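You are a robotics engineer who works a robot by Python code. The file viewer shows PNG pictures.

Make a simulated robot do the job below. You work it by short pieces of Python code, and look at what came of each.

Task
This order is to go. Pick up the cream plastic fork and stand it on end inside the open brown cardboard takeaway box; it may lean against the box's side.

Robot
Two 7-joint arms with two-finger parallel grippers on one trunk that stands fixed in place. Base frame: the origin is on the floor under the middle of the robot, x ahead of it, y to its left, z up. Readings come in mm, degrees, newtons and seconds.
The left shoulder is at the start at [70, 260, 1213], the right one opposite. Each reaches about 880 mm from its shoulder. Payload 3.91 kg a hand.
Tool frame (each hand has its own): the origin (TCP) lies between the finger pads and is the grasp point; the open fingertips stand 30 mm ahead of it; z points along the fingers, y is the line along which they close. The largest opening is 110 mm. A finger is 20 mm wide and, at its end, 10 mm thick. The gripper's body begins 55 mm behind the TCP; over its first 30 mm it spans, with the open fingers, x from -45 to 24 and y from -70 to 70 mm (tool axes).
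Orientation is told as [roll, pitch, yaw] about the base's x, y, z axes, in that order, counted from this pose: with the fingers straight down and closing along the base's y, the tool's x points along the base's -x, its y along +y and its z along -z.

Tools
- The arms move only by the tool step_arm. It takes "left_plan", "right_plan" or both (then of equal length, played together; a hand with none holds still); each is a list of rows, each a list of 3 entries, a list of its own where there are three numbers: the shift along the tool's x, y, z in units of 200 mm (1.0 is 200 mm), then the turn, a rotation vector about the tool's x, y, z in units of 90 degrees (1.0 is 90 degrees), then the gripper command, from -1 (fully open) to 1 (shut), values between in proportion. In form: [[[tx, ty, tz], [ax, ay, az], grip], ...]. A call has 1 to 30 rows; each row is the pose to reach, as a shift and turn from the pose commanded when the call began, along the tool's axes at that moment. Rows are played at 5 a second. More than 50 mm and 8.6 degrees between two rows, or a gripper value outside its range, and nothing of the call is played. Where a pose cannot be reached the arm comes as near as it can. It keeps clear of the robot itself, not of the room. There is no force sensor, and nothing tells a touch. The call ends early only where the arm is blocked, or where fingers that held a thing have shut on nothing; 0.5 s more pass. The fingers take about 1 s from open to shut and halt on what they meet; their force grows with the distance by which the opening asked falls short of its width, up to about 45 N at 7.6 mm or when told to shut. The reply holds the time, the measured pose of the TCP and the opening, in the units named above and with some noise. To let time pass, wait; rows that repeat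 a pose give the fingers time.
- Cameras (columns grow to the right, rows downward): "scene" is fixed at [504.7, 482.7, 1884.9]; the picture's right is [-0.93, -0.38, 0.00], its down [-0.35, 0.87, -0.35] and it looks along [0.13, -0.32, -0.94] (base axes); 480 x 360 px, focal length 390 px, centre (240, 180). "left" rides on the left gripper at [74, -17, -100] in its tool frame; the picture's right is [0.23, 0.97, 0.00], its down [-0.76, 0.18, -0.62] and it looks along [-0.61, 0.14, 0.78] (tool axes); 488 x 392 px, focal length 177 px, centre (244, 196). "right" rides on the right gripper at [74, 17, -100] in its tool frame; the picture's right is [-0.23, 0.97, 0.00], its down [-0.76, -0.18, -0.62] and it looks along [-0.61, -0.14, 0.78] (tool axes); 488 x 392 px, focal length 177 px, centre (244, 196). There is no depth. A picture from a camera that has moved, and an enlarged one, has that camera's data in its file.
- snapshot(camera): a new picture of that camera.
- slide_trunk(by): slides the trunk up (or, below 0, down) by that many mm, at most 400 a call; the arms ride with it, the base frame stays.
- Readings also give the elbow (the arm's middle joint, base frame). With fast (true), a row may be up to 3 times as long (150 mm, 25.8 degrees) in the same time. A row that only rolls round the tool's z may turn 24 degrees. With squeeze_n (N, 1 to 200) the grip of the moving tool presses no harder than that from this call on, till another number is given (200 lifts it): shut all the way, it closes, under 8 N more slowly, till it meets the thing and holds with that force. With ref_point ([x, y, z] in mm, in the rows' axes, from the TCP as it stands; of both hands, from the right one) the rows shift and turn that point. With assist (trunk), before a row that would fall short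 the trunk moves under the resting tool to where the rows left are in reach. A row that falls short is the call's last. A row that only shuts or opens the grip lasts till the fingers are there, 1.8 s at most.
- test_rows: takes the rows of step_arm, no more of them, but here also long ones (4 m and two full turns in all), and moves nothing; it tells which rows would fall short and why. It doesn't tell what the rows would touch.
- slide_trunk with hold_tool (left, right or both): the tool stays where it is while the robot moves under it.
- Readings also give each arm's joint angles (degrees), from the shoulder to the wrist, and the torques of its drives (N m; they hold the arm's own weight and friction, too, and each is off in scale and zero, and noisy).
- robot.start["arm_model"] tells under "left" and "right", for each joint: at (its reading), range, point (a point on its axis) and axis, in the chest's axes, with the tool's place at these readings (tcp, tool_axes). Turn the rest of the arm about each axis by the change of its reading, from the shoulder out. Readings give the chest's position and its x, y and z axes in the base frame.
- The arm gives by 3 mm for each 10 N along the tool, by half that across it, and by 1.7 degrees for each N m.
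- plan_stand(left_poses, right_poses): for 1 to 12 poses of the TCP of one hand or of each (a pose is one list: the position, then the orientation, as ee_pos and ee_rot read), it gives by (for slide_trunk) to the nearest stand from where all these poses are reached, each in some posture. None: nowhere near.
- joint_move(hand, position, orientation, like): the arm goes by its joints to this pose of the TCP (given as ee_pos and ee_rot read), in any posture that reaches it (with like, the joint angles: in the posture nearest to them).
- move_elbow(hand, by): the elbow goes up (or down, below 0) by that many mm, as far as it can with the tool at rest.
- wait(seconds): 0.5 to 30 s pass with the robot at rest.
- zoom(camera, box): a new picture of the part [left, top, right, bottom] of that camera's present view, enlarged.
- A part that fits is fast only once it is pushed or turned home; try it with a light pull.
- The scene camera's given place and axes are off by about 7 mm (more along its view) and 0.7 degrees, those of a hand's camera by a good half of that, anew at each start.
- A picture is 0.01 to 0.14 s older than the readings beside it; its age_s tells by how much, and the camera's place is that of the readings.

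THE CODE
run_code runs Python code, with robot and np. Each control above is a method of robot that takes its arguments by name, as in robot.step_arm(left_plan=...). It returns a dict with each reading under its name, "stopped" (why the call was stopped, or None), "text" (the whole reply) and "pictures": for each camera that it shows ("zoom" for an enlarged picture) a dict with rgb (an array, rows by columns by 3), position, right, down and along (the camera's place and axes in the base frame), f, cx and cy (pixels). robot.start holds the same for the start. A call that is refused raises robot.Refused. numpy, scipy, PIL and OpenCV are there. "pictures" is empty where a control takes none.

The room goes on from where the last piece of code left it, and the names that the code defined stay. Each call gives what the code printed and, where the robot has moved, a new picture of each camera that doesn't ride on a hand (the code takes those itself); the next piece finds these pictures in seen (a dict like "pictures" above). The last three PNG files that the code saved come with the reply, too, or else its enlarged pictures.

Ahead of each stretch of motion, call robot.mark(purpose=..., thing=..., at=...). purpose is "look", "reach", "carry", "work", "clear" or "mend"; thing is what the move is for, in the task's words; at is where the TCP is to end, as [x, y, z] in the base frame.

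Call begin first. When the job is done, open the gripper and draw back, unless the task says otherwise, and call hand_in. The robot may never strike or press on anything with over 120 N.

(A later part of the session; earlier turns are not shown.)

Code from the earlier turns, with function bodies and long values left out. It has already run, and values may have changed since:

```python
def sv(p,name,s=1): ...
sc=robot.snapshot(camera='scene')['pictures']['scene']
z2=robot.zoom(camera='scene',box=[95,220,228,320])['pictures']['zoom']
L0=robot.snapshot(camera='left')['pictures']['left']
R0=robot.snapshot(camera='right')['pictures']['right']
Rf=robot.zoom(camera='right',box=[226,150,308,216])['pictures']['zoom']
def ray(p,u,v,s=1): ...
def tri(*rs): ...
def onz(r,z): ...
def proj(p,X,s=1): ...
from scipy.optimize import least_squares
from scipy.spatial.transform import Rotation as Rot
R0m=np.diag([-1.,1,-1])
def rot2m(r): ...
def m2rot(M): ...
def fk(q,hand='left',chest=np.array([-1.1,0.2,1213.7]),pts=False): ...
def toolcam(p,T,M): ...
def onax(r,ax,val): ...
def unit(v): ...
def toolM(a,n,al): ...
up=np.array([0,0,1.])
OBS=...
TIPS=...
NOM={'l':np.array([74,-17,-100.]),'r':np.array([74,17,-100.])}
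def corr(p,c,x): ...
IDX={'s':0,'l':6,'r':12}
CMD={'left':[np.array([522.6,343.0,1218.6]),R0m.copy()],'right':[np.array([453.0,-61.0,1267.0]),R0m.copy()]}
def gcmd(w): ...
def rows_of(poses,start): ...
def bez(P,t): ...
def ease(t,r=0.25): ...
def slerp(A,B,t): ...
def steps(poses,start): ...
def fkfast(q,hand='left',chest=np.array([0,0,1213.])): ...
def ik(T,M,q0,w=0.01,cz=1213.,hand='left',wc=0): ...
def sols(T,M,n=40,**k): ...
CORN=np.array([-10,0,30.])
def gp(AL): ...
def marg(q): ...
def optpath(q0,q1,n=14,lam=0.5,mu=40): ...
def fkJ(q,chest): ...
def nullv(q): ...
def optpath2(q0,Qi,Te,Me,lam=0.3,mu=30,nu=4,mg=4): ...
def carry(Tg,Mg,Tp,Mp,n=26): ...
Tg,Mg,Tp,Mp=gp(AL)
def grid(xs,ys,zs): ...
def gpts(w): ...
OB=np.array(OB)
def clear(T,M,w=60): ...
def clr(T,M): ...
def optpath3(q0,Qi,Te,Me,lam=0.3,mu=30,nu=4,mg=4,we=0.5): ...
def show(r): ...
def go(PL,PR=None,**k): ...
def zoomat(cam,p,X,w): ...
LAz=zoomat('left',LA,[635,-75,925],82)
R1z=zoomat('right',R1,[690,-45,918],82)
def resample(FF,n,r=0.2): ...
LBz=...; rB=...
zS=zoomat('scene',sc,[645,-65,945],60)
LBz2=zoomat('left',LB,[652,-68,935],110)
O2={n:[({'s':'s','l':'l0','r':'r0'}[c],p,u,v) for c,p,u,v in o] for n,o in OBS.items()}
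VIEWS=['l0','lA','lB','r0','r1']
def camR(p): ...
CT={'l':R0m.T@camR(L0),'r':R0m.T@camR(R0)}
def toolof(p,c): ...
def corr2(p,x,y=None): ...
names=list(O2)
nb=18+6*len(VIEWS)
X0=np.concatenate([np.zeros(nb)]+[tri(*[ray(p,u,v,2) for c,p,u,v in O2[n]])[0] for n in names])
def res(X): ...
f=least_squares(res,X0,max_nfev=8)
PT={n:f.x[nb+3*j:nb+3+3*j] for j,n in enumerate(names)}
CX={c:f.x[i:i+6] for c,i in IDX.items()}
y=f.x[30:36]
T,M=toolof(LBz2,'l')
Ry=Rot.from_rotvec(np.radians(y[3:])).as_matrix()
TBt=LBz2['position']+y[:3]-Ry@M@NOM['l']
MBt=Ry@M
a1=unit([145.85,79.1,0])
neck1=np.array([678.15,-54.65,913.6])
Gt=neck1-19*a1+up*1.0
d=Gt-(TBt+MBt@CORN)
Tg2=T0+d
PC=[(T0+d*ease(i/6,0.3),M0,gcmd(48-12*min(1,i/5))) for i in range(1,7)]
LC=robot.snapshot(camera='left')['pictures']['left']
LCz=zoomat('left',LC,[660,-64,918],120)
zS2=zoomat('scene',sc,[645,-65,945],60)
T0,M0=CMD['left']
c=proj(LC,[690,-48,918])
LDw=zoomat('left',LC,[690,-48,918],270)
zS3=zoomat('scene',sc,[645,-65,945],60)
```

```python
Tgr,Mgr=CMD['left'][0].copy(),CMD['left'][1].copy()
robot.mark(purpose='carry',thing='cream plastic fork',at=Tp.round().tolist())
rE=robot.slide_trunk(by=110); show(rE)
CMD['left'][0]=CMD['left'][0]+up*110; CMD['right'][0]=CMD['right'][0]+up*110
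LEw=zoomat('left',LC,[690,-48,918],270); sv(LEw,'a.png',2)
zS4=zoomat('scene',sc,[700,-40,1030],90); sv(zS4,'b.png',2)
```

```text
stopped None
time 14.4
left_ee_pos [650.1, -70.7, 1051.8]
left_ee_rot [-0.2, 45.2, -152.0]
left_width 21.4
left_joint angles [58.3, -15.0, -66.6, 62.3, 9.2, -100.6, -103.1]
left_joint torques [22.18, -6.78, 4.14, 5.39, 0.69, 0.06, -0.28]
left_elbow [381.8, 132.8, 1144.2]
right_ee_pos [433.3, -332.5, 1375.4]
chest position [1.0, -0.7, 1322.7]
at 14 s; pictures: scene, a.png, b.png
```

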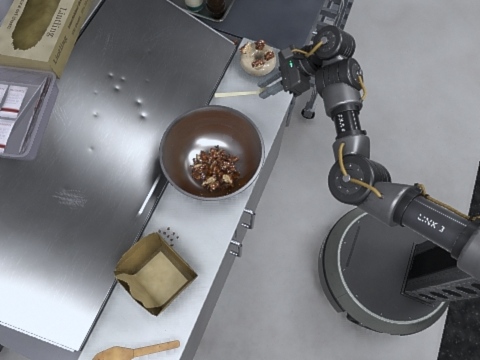

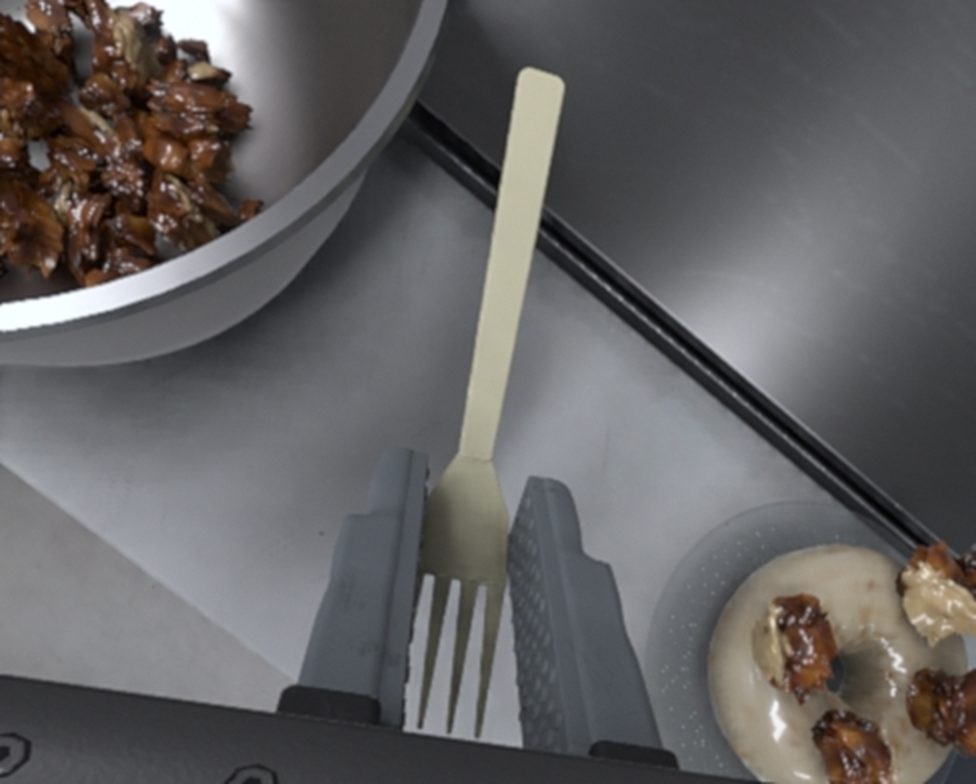

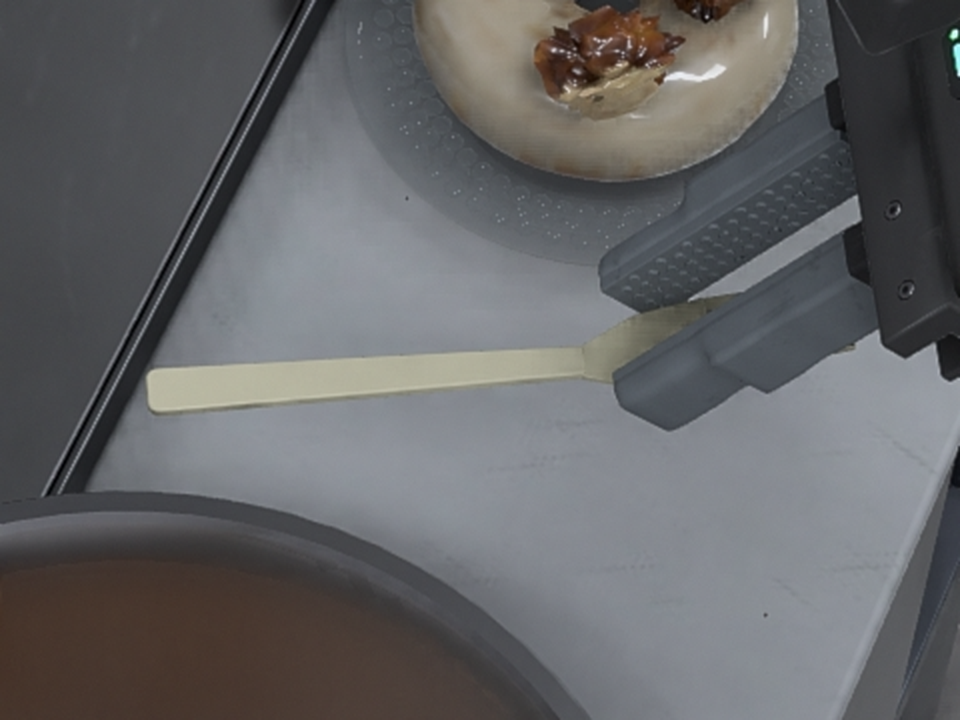

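```python
cl=corr2(LEw,CX['l']); cs4=corr2(zS4,CX['s']); TE,ME=toolof(LEw,'l'); print(TE)
IH={}
for n,a,b in [('end',(544,72),(147,390)),('neck',(476,459),(583,361)),('tipU',(528,476),(599,289))]:
    X,e=tri(ray(cl,*a,2),ray(cs4,*b,2)); IH[n]=ME.T@(X-TE); print(n,X,e,IH[n].round(1))
# from the pose at the grasp
Tt=TBt+d
print((MBt.T@(np.array([768.2,-5.65,916.3])-Tt)).round(1),(MBt.T@(np.array([678.15,-54.65,916.4])-Tt)).round(1))
aT=unit(IH['end']-IH['neck']); print(aT,np.linalg.norm(IH['end']-IH['neck']))
wA=unit(np.r_[(PT['rimF']-PT['rimR'])[:2],0]); nA=np.array([wA[1],-wA[0],0]); midA=(PT['rimF']+PT['rimR'])/2
print(nA,midA,(PT['flapA1']-midA)@nA,(PT['flapA2']-midA)@nA,(PT['flapA1']-midA)@wA,(PT['flapA2']-midA)@wA)
z2c=corr2(z2,CX['s'])
for q in [(476,224),(290,392),(485,187),(300,362)]:
    X=onz(ray(z2c,*q,2),915); print(q,X,((X-midA)@nA).round(1),((X-midA)@wA).round(1))
```

```text
[ 649.27430371  -70.19445218 1052.58068862]
end [ 772.4   -6.8 1025.3] [0.1, 0.1] [ 78.4   2.  117.4]
neck [ 678.9  -55.1 1024.8] [0.1, 0.1] [ 3.8  0.7 43.2]
tipU [ 679.6  -67.1 1037.3] [0.5, 0.5] [ 9.1 11.6 30.8]
[ 76.8  -1.  115.1] [ 4.7 -0.1 42.2]
[0.70894853 0.01306078 0.70513928] 105.23967882885236
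[ 0.9312572 -0.3643625  0.       ] [783.33988446 422.45925902 986.80966653] 2.5287982334675734 1.93333550135624 25.216522883180154 -24.96280948000833
(476, 224) [749.7 394.6 915. ] -21.2 -38.2
(290, 392) [782.4 469.6 915. ] -18.1 43.6
(485, 187) [752.6 381.8 915. ] -13.8 -49.1
(300, 362) [783.9 459.4 915. ] -12.9 34.6
at 14 s; pictures: none, as the robot has not moved
```

```python
FOOT=np.array([77.8,1.0,116.5]); NECK=np.array([4.2,0.4,42.7])
aT=unit(FOOT-NECK); nT=unit(np.cross([0,1,0],aT)); print(nT, Mgr@nT)
def placeM(lean):
    le=np.radians(lean); ap=-(np.cos(le)*up+np.sin(le)*nA); npl=-np.cos(le)*nA+np.sin(le)*up
    return np.column_stack([ap,npl,np.cross(ap,npl)])@np.column_stack([aT,nT,np.cross(aT,nT)]).T
Mp=placeM(13); FB=FOOT-2.7*nT
foot=np.r_[(midA-23*nA-4*wA)[:2],915.5]; Tp=foot-Mp@FB; print(Tp,m2rot(Mp))
Thov=Tp+up*45-nA*10
T0,M0=CMD['left']
PE=[];n=28
for i in range(1,n+1):
    t=ease(i/n,0.2)
    T=bez([T0,T0+[8,5,90],[750,130,1200],Thov+[0,0,170],Thov+[0,5,130],Thov],t)
    M=slerp(M0,Mp,ease(np.clip((i-1)/(n-4),0,1),0.15)); PE.append((T,M,1))
    Fp=np.linspace(T+M@FOOT,T+M@NECK,8)
    print(i,T.round(),Fp[0].round(),'fork',np.linalg.norm(Fp[:,None]-OB[None],axis=2).min().round(),'hand',round(clear(T,M,22)))
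print(steps(PE,CMD['left']),round(clear(Tp,Mp,45)))
print(robot.test_rows(left_plan=rows_of(PE+[(Tp,Mp,1),(Tp-Mp[:,2]*120,Mp,0)],CMD['left']))['text'])
```

```text
[ 0.70806557  0.         -0.70614669] [0.00119686 0.0006392  0.99999908]
[ 762.06602302  426.26328026 1056.13019472] [ -0.37863357 -31.92148858 -21.09395224]
1 [ 649.  -70. 1056.] [ 771.   -6. 1028.] fork 27.0 hand 59
2 [ 650.  -69. 1061.] [ 771.   -4. 1033.] fork 26.0 hand 59
3 [ 651.  -67. 1070.] [ 770.    2. 1040.] fork 24.0 hand 61
4 [ 655.  -61. 1081.] [ 768.   13. 1048.] fork 25.0 hand 62
5 [ 660.  -50. 1096.] [ 767.   31. 1057.] fork 34.0 hand 63
6 [ 667.  -31. 1112.] [ 767.   56. 1067.] fork 51.0 hand 63
7 [ 676.   -6. 1129.] [ 768.   86. 1077.] fork 70.0 hand 70
8 [ 686.   24. 1144.] [ 769.  119. 1085.] fork 91.0 hand 86
9 [ 695.   57. 1158.] [ 770.  155. 1092.] fork 98.0 hand 109
10 [ 704.   93. 1172.] [ 770.  191. 1097.] fork 90.0 hand 138
11 [ 713.  130. 1184.] [ 770.  229. 1102.] fork 81.0 hand 168
12 [ 721.  169. 1194.] [ 770.  265. 1105.] fork 82.0 hand 159
13 [ 728.  207. 1203.] [ 768.  300. 1107.] fork 93.0 hand 152
14 [ 734.  244. 1211.] [ 766.  332. 1107.] fork 84.0 hand 151
15 [ 739.  279. 1216.] [ 764.  362. 1106.] fork 67.0 hand 157
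16 [ 743.  312. 1219.] [ 762.  387. 1102.] fork 59.0 hand 145
17 [ 746.  341. 1219.] [ 759.  408. 1097.] fork 58.0 hand 135
18 [ 749.  366. 1217.] [ 756.  424. 1090.] fork 60.0 hand 128
19 [ 750.  387. 1211.] [ 753.  436. 1080.] fork 63.0 hand 121
20 [ 751.  404. 1203.] [ 751.  442. 1068.] fork 60.0 hand 114
21 [ 752.  416. 1191.] [ 750.  443. 1053.] fork 52.0 hand 104
22 [ 753.  424. 1175.] [ 749.  441. 1036.] fork 43.0 hand 92
23 [ 753.  429. 1157.] [ 749.  437. 1017.] fork 37.0 hand 77
24 [ 753.  430. 1139.] [749. 434. 999.] fork 32.0 hand 63
25 [ 753.  431. 1123.] [749. 432. 983.] fork 28.0 hand 51
26 [ 753.  430. 1111.] [749. 432. 971.] fork 25.0 hand 43
27 [ 753.  430. 1104.] [749. 432. 964.] fork 24.0 hand 39
28 [ 753.  430. 1101.] [749. 432. 961.] fork 24.0 hand 38
(np.float64(40.6), np.float64(7.0)) 14
every row is in reach
at 14 s; pictures: scene
```

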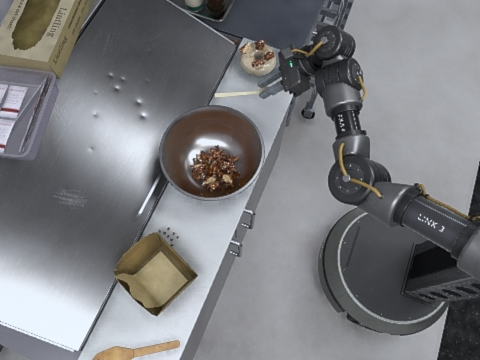

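```python
robot.mark(purpose='carry',thing='cream plastic fork',at=Tp.round().tolist())
rF=go(PE)
LF=robot.snapshot(camera='left')['pictures']['left']
LFw=zoomat('left',LC,[690,-48,918],270); sv(LFw,'a.png',2); sv(LF,'c.png',2)
zS5=zoomat('scene',sc,[760,430,1000],110); sv(zS5,'b.png',2)
```

```text
stopped None
time 20.5
left_ee_pos [751.2, 429.8, 1101.4]
left_ee_rot [0.0, -31.8, -21.3]
left_width 21.4
left_joint angles [64.7, 5.8, 24.0, 52.8, 45.8, -91.7, -86.9]
left_joint torques [27.24, 1.78, -3.61, 6.36, -0.69, 0.1, -0.13]
left_elbow [421.1, 313.5, 1187.8]
right_ee_pos [431.9, -330.6, 1377.1]
chest position [-0.0, 1.0, 1323.1]
cmd [ 752.8  429.9 1101.1] [ -0.4 -31.9 -21.1]
at 20 s; pictures: scene, a.png, c.png, b.png
```

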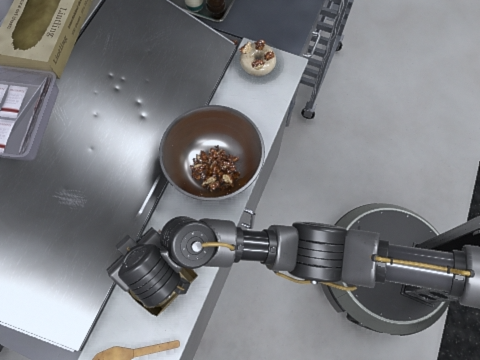

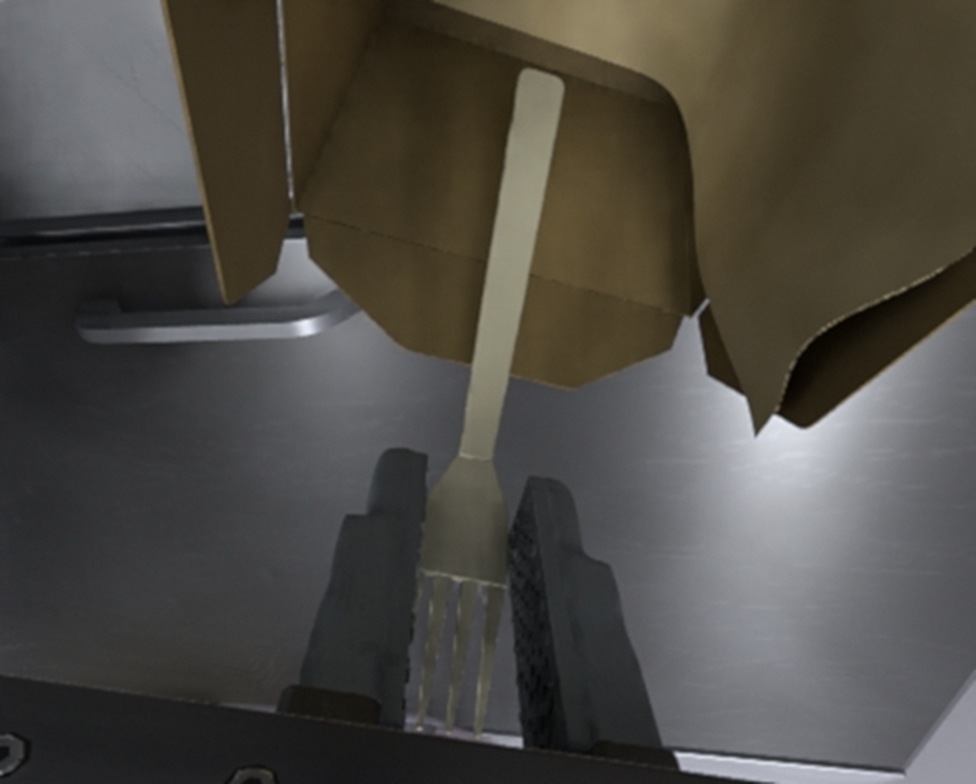

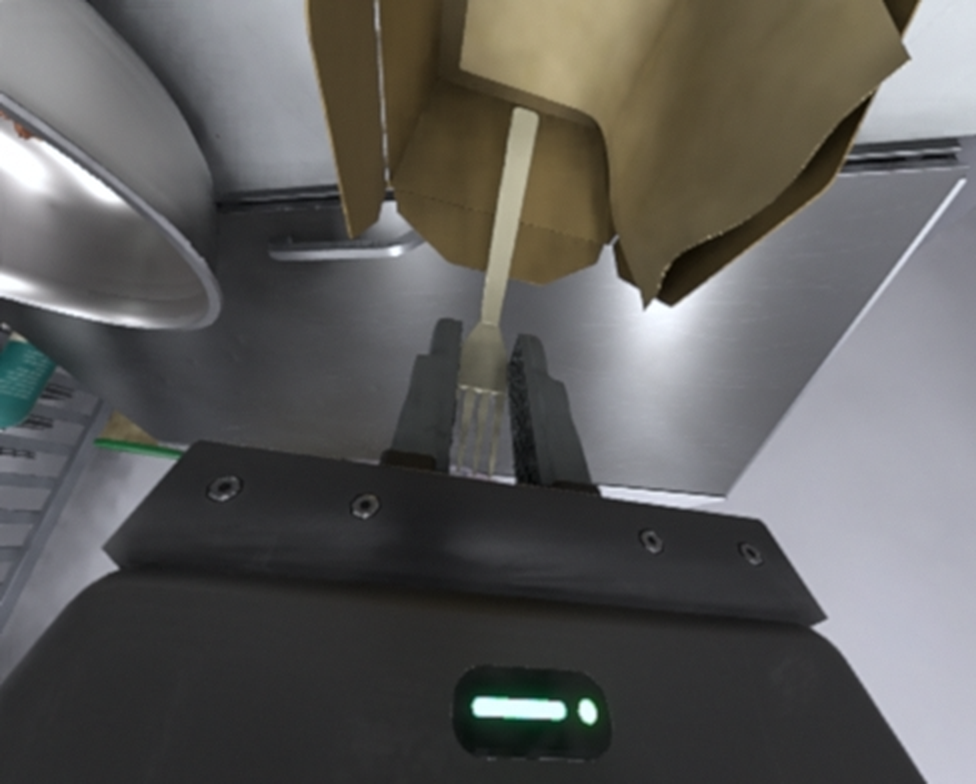

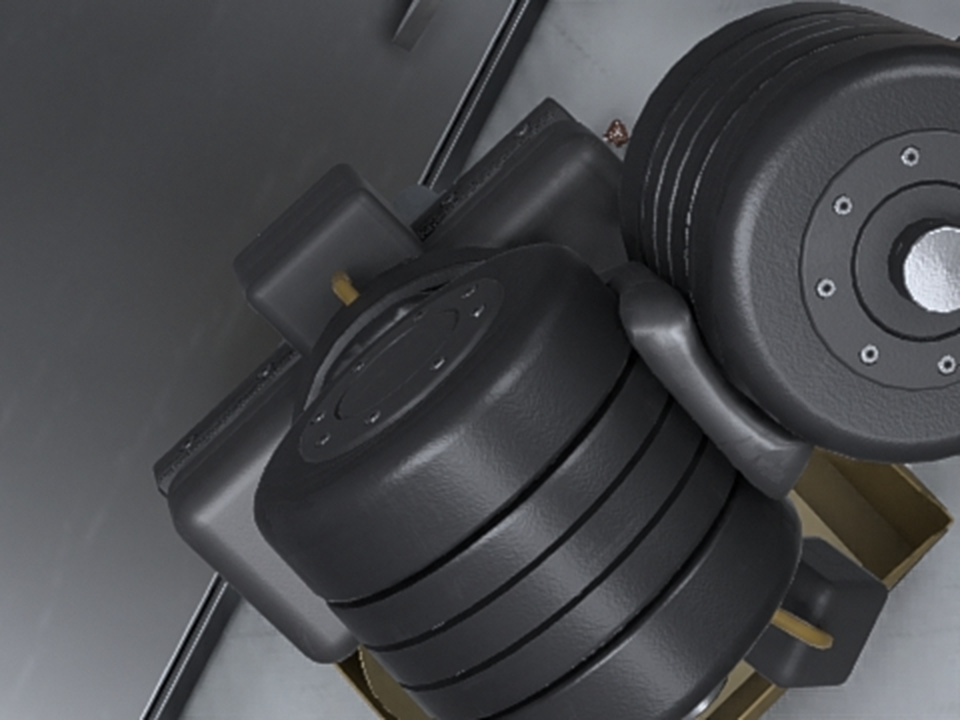

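```python
LFz=zoomat('left',LF,[760,425,915],120); sv(LFz,'a.png',2)
new={'flapA1':(574,389),'flapA2':(408,350),'rimF':(691,317),'rimR':(298,211),'flapB':(229,304),'pap1':(756,436)}
clF=corr2(LFw,CX['l']); TF,MF=toolof(LFw,'l'); print(TF,m2rot(MF))
for n,q in new.items():
    print(n,proj(clF,PT[n],2).round(),q)
    O2[n]=[o for o in O2[n] if o[0]!='lF']+[('lF',LFw,*q)]
O2['pap2']=O2['pap2'][:2]+[('lF',LF,910,58)]
O2['papc']=[('s',z2,476,224),('lF',LF,461,67)]
VIEWS=['l0','lA','lB','r0','r1','lF']; names=list(O2); nb=18+6*len(VIEWS)
X0=np.concatenate([np.zeros(nb)]+[tri(*[ray(p,u,v,2) for c,p,u,v in O2[n]])[0] for n in names])
f=least_squares(res,X0,max_nfev=8)
print(f.x[:nb].reshape(-1,6).round(2), np.sqrt((f.fun**2).mean()))
PT2={n:f.x[nb+3*j:nb+3+3*j] for j,n in enumerate(names)}
for n in ('crumb1','crumb2','cB','cD','cC','botN','rimR','rimF','flapA1','flapA2','papc'): print(n,PT2[n].round(1),((PT2[n]-midA)@nA).round(1))
y=f.x[48:54]; Ry=Rot.from_rotvec(np.radians(y[3:])).as_matrix()
TFt=LFw['position']+y[:3]-Ry@MF@NOM['l']; MFt=Ry@MF
print(TFt,m2rot(MFt))
for nm,P in (('foot back',FB),('neck back',NECK-2.7*nT)):
    X=TFt+MFt@P; print(nm,X.round(1),((X-midA)@nA).round(1),((X-midA)@wA).round(1))
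```

```text
[ 753.64556908  430.57474752 1101.64871194] [ -0.08860619 -31.68372445 -21.28063065]
flapA1 [577. 378.] (574, 389)
flapA2 [404. 338.] (408, 350)
rimF [695. 309.] (691, 317)
rimR [299. 202.] (298, 211)
flapB [244. 289.] (229, 304)
pap1 [760. 426.] (756, 436)
[[-0.66 -0.84 -1.39  0.08  0.1  -0.28]
 [-0.05 -3.8   2.99 -0.14  0.2   0.26]
 [-3.78 -1.01 -1.9  -0.28 -0.02  0.04]
 [ 0.22 -0.22 -0.01  0.12 -0.05 -0.05]
 [ 0.01 -0.12  0.04 -0.01  0.    0.  ]
 [-0.19 -0.66  0.33 -0.04 -0.    0.  ]
 [ 0.5   0.35  0.04  0.02 -0.06 -0.02]
 [ 0.22  0.32  0.28  0.05 -0.05  0.  ]
 [-0.82  0.35 -0.72  0.01  0.05 -0.01]] 0.446688035022854
crumb1 [627.9 -69.6 914.3] 34.5
crumb2 [652.4 -20.  914. ] 39.3
cB [727.1 347.5 914.6] -25.1
cD [738.1 358.4 915.2] -18.8
cC [777.  349.7 915. ] 20.6
botN [646.5 425.6 912.6] -128.5
rimR [761.6 365.5 987.1] 0.5
rimF [806.6 478.8 988.3] 1.2
flapA1 [ 795.8  444.7 1022.8] 3.5
flapA2 [ 777.7  398.6 1022.5] 3.4
papc [751.9 394.1 911.5] -18.9
[ 752.77992576  430.90539964 1100.82634701] [ -0.09717977 -31.63235923 -21.28906445]
foot back [750.7 432.6 960.2] -34.1 -2.5
neck back [ 772.9  423.4 1061.6] -10.1 -2.9
at 20 s; pictures: a.png
```

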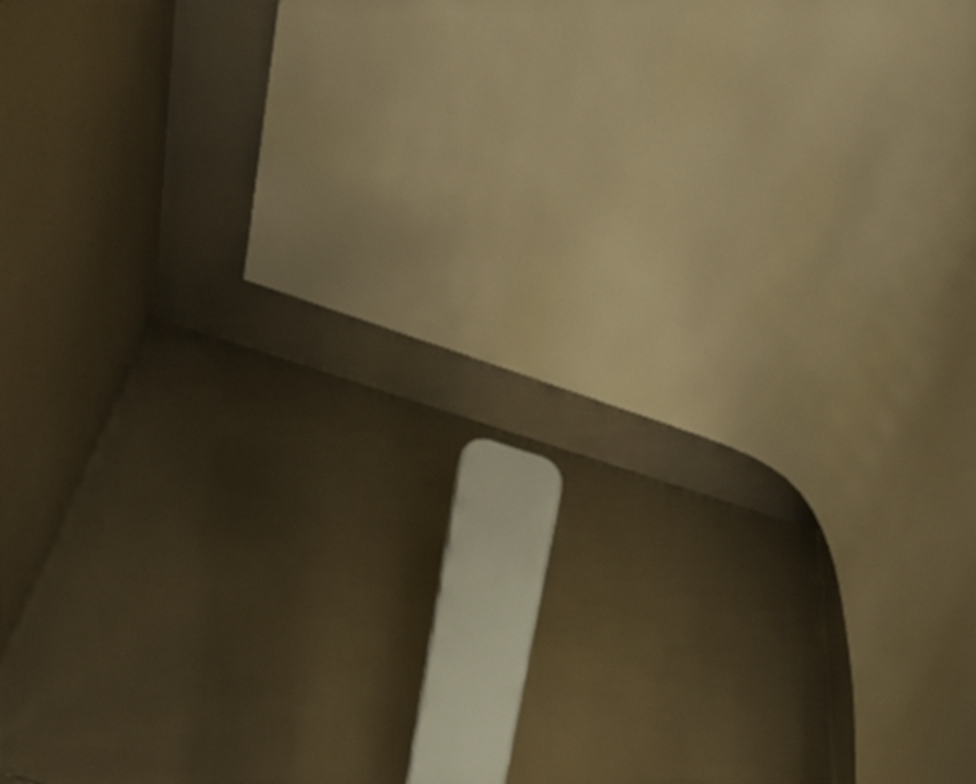

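```python
T0,M0=CMD['left']; dd=nA*11.3-up*45.0
PG=[(T0+nA*11.3*ease(i/8,0.3)-up*45*ease(i/8,0.4),M0,1) for i in range(1,9)]
robot.mark(purpose='carry',thing='cream plastic fork',at=(T0+dd).round().tolist())
rG=go(PG)
LG=robot.snapshot(camera='left')['pictures']['left']
LGw=zoomat('left',LC,[690,-48,918],270); sv(LGw,'a.png',2)
LGz=zoomat('left',LF,[760,425,915],120); sv(LGz,'b.png',2)
R3=robot.snapshot(camera='right')['pictures']['right']; print(proj(R3,[785,420,1030]))
```

```text
stopped None
time 22.3
left_ee_pos [764.1, 426.1, 1057.1]
left_ee_rot [0.3, -32.0, -21.4]
left_width 21.4
left_joint angles [65.1, 4.0, 32.7, 46.3, 41.2, -81.6, -87.8]
left_joint torques [23.11, 0.59, -3.37, 5.47, -0.47, -0.18, -0.17]
left_elbow [423.0, 304.3, 1188.6]
right_ee_pos [431.0, -331.6, 1378.3]
chest position [0.3, -0.7, 1323.8]
cmd [ 763.3  425.8 1056.1] [ -0.4 -31.9 -21.1]
[528.07695781 166.78567895]
at 22 s; pictures: scene, a.png, b.png
```

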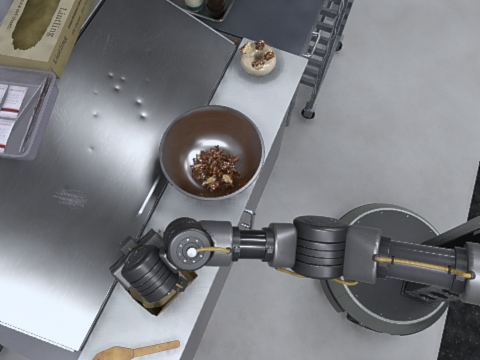

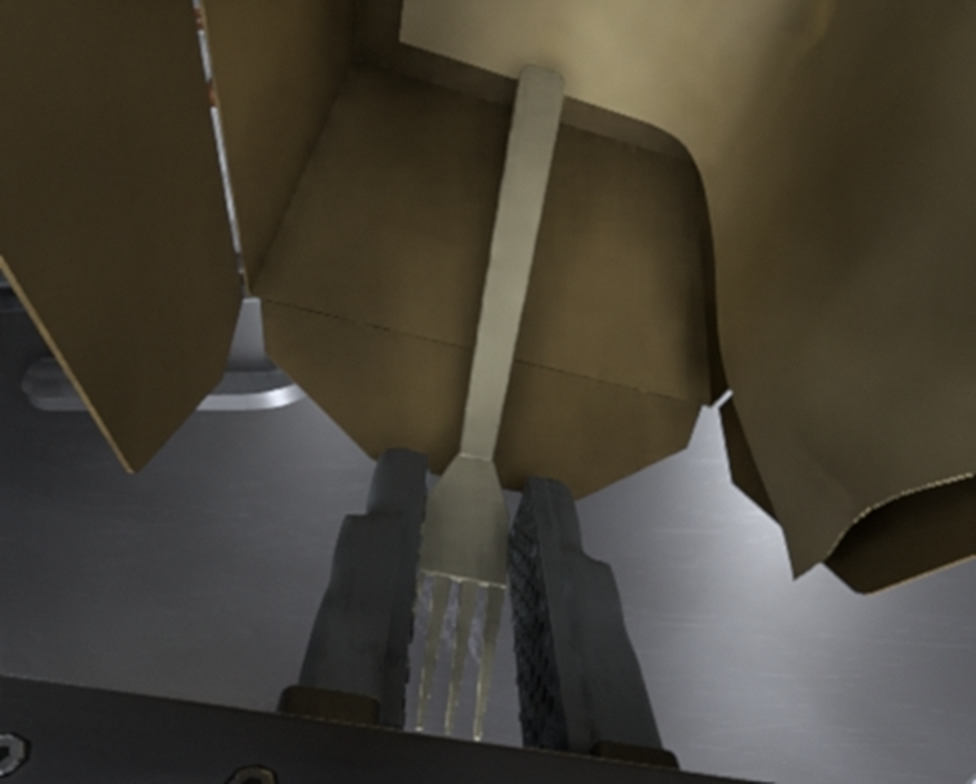

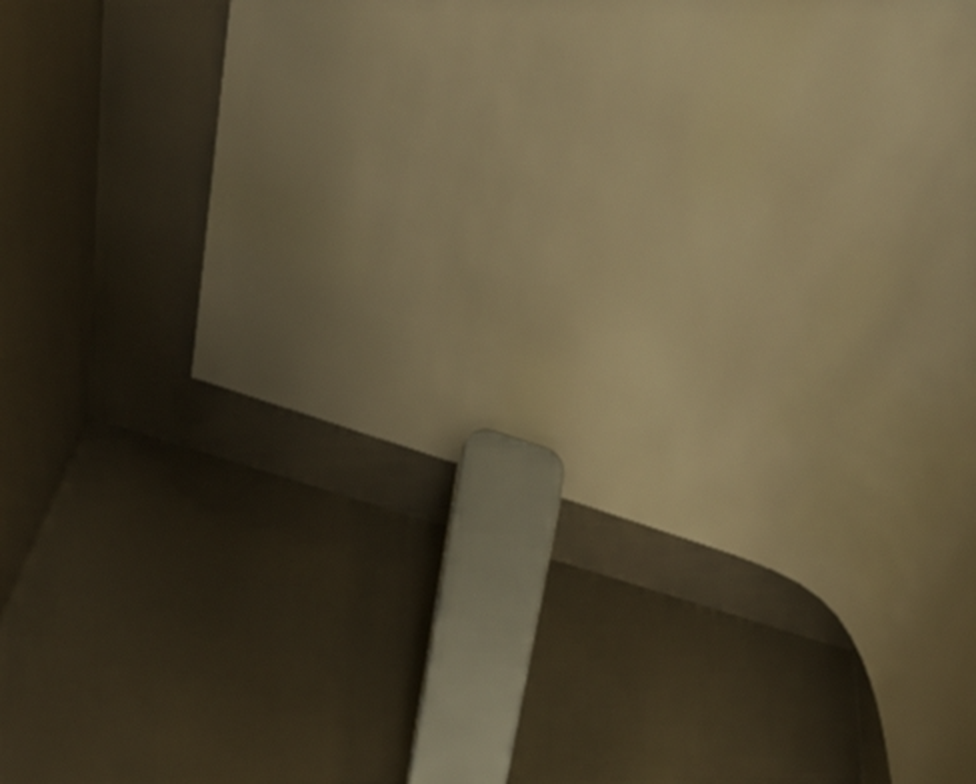

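```python
T0,M0=CMD['left']
Tout=T0+up*120-nA*130
robot.mark(purpose='clear',thing='cream plastic fork',at=Tout.round().tolist())
rH=go([(T0,M0,gcmd(48))])
LHw=zoomat('left',LC,[690,-48,918],270); sv(LHw,'a.png',2)
```

```text
stopped None
time 23.3
left_ee_pos [764.1, 426.7, 1056.1]
left_ee_rot [-0.6, -32.1, -20.9]
left_width 48.1
left_joint angles [65.1, 4.0, 33.1, 46.1, 41.1, -81.8, -87.7]
left_joint torques [26.16, 1.11, -4.55, 6.17, -0.71, -0.12, -0.31]
left_elbow [422.2, 304.7, 1188.5]
right_ee_pos [432.1, -331.4, 1377.6]
chest position [0.1, -1.0, 1324.5]
cmd [ 763.3  425.8 1056.1] [ -0.4 -31.9 -21.1]
at 23 s; pictures: scene, a.png
```

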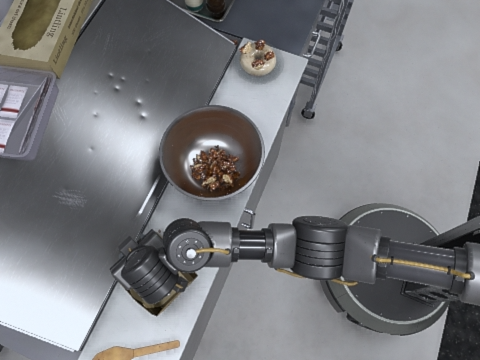

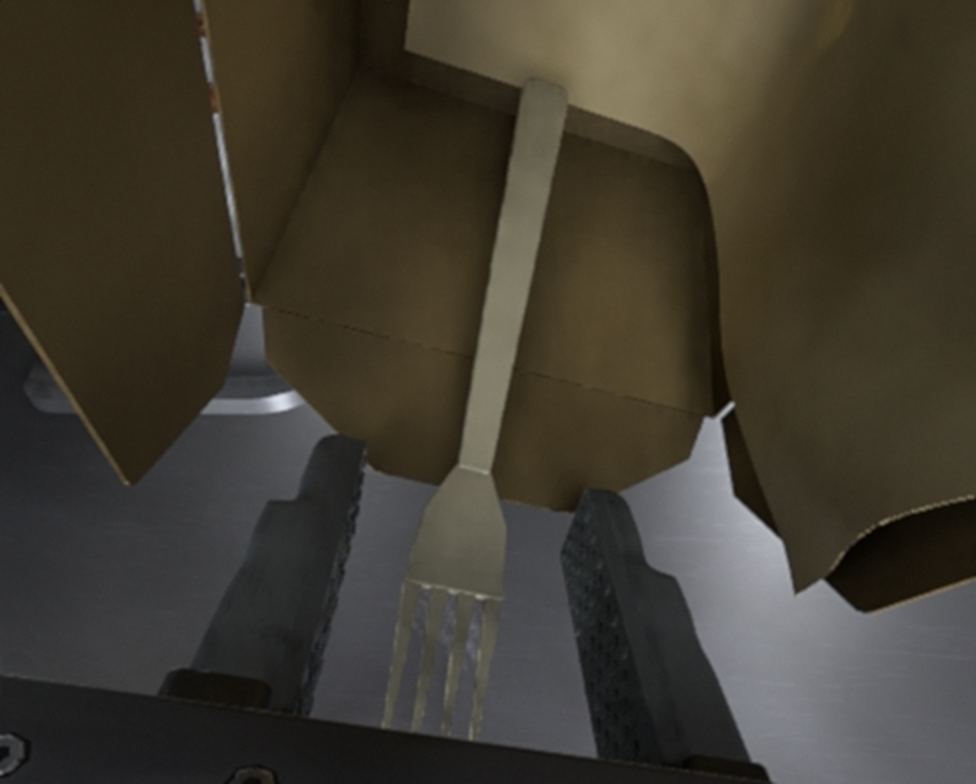

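```python
T0,M0=CMD['left']; n=10
PI=[(bez([T0,T0-M0[:,2]*100,Tout],ease(i/n,0.3)),M0,gcmd(48+62*np.clip((i-5)/5,0,1))) for i in range(1,n+1)]
print([round(clear(T,M,55*(1-g))) for T,M,g in PI],steps(PI,CMD['left']))
tt=robot.test_rows(left_plan=rows_of(PI,CMD['left']))['text']; print(tt)
if 'every row' in tt:
    rI=go(PI)
    LI=robot.snapshot(camera='left')['pictures']['left']
    LIz=zoomat('left',LI,[775,425,1000],200)
    zS6=robot.zoom(camera='scene',box=[95,220,228,320])['pictures']['zoom']
    sv(LIz,'a.png',2); sv(zS6,'b.png',2)
```

```text
[19, 21, 19, 30, 46, 59, 73, 87, 96, 99] (np.float64(26.4), np.float64(0.0))
left hand would fall short: row 8, 9, 10 (row 8: joint 6 at its end (1 is at the shoulder); short by 15.0 mm and 0.0 degrees; another posture of the arm reaches the last pose; with assist the robot looks for a place from which the rows are in reach)
at 23 s; pictures: scene
```

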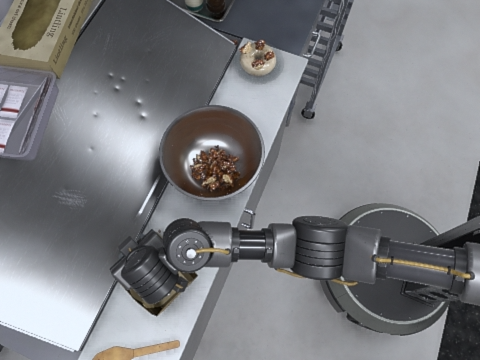

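```python
T0,M0=CMD['left']; n=10
Tout=T0-M0[:,2]*160; Mout=Rot.from_rotvec(-wA*np.radians(12)).as_matrix()@M0; print(M0[:,2],Mout[:,2])
PI=[(T0+(Tout-T0)*ease(i/n,0.3),slerp(M0,Mout,(ease(i/n,0.3)-0.3)/0.7),gcmd(48+62*np.clip((i-5)/5,0,1))) for i in range(1,n+1)]
print([round(clear(T,M,55*(1-g))) for T,M,g in PI],steps(PI,CMD['left']))
tt=robot.test_rows(left_plan=rows_of(PI,CMD['left']))['text']; print(tt)
if 'every row' in tt:
    robot.mark(purpose='clear',thing='cream plastic fork',at=Tout.round().tolist())
    rI=go(PI)
    LI=robot.snapshot(camera='left')['pictures']['left']
    LIz=zoomat('left',LI,[775,425,1000],200)
    zS6=robot.zoom(camera='scene',box=[95,220,228,320])['pictures']['zoom']
    sv(LIz,'a.png',2); sv(zS6,'b.png',2)
```

```text
[ 0.49093642 -0.19646004 -0.84875491] [ 0.64451112 -0.25654748 -0.72026996]
[18, 20, 20, 26, 42, 59, 78, 94, 105, 108] (np.float64(22.9), np.float64(2.4))
every row is in reach
stopped None
time 25.5
left_ee_pos [683.3, 456.9, 1191.7]
left_ee_rot [-0.6, -43.8, -20.6]
left_width 109.8
left_joint angles [58.1, 12.3, 17.7, 80.0, 54.8, -114.7, -89.3]
left_joint torques [23.78, 3.56, -2.83, 5.23, -0.69, -0.09, -0.15]
left_elbow [395.2, 351.4, 1154.8]
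right_ee_pos [432.3, -331.3, 1377.5]
chest position [0.2, -1.0, 1324.5]
cmd [ 684.7  457.2 1191.9] [ -0.5 -43.9 -21. ]
at 26 s; pictures: scene, a.png, b.png
```

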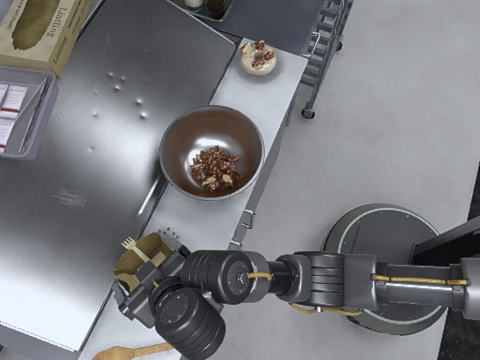

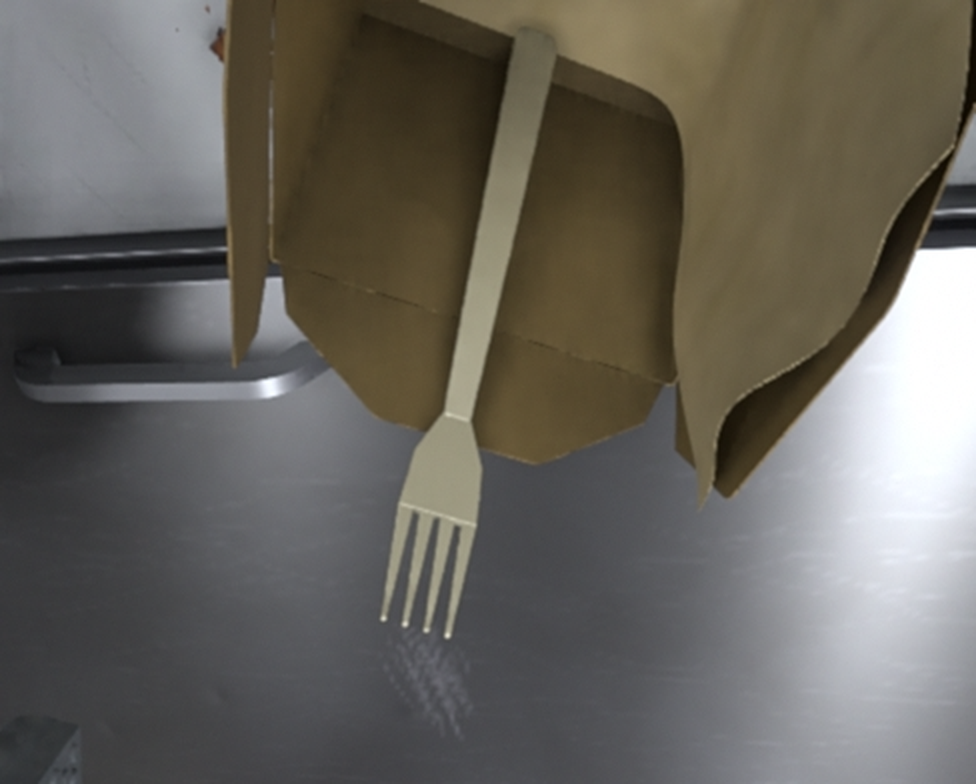

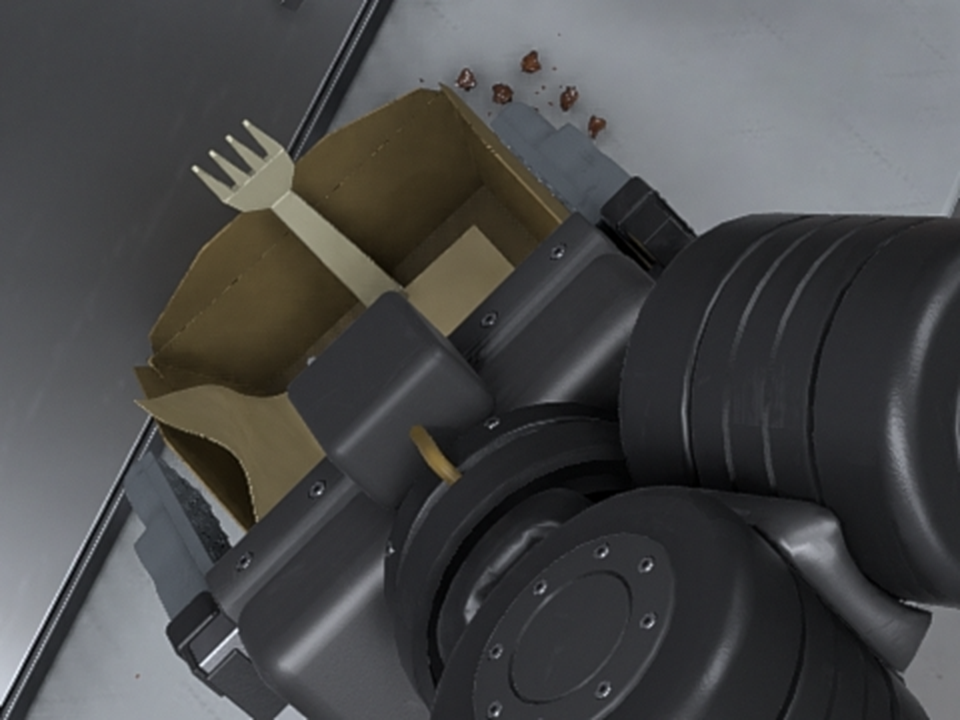

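```python
robot.wait(seconds=4)
LJz=zoomat('left',LI,[775,425,1000],200)
zS7=robot.zoom(camera='scene',box=[95,220,228,320])['pictures']['zoom']
sv(LJz,'a.png',2); sv(zS7,'b.png',2)
import cv2
A=cv2.cvtColor(np.uint8(zS6['rgb']),cv2.COLOR_RGB2GRAY)[52:100,88:140].astype(np.float32); B=cv2.cvtColor(np.uint8(zS7['rgb']),cv2.COLOR_RGB2GRAY)[52:100,88:140].astype(np.float32)
print(cv2.phaseCorrelate(A,B))
```

```text
((0.010423872667434608, 0.010363799886558667), 1.0072985331953308)
at 30 s; pictures: scene, a.png, b.png
```

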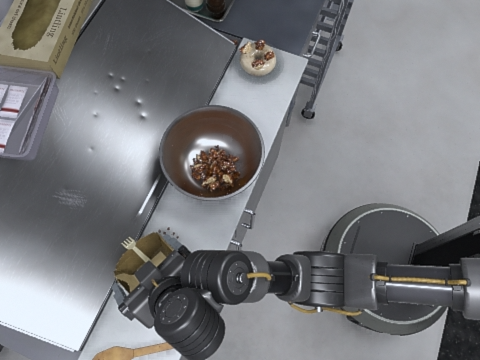

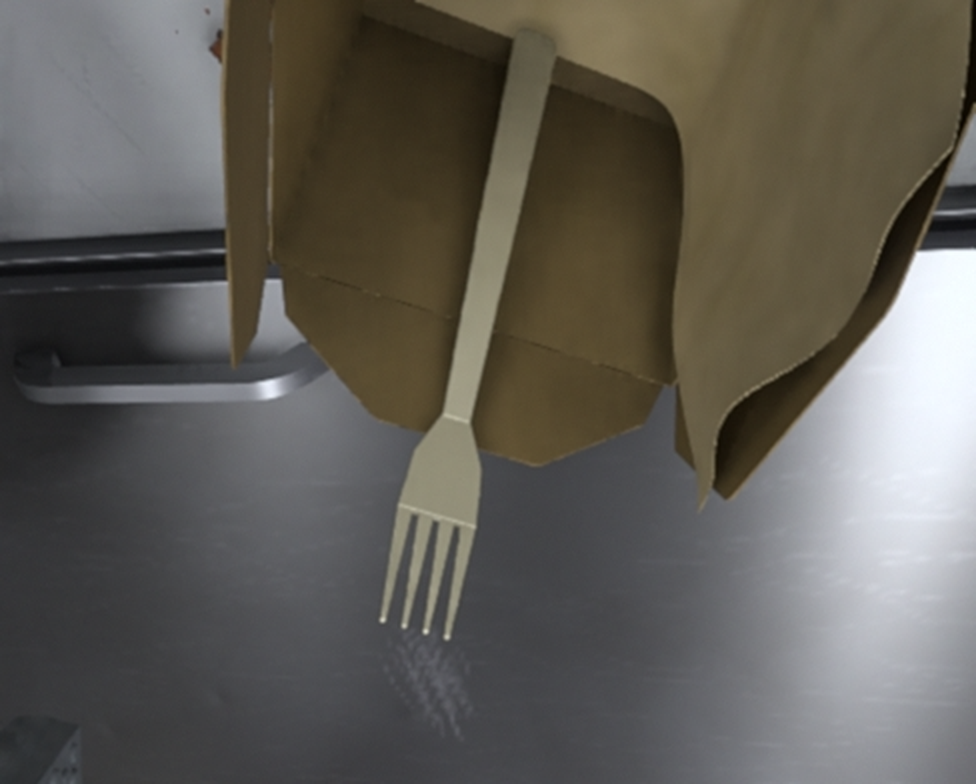

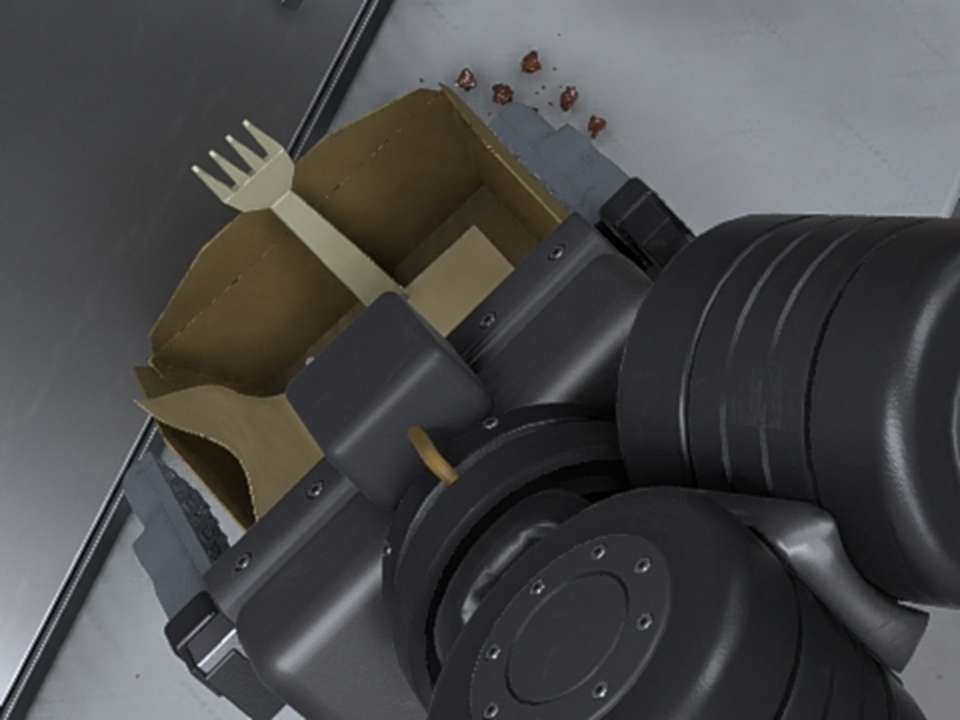

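Request:
hand_in()

```text
Handed in.
```

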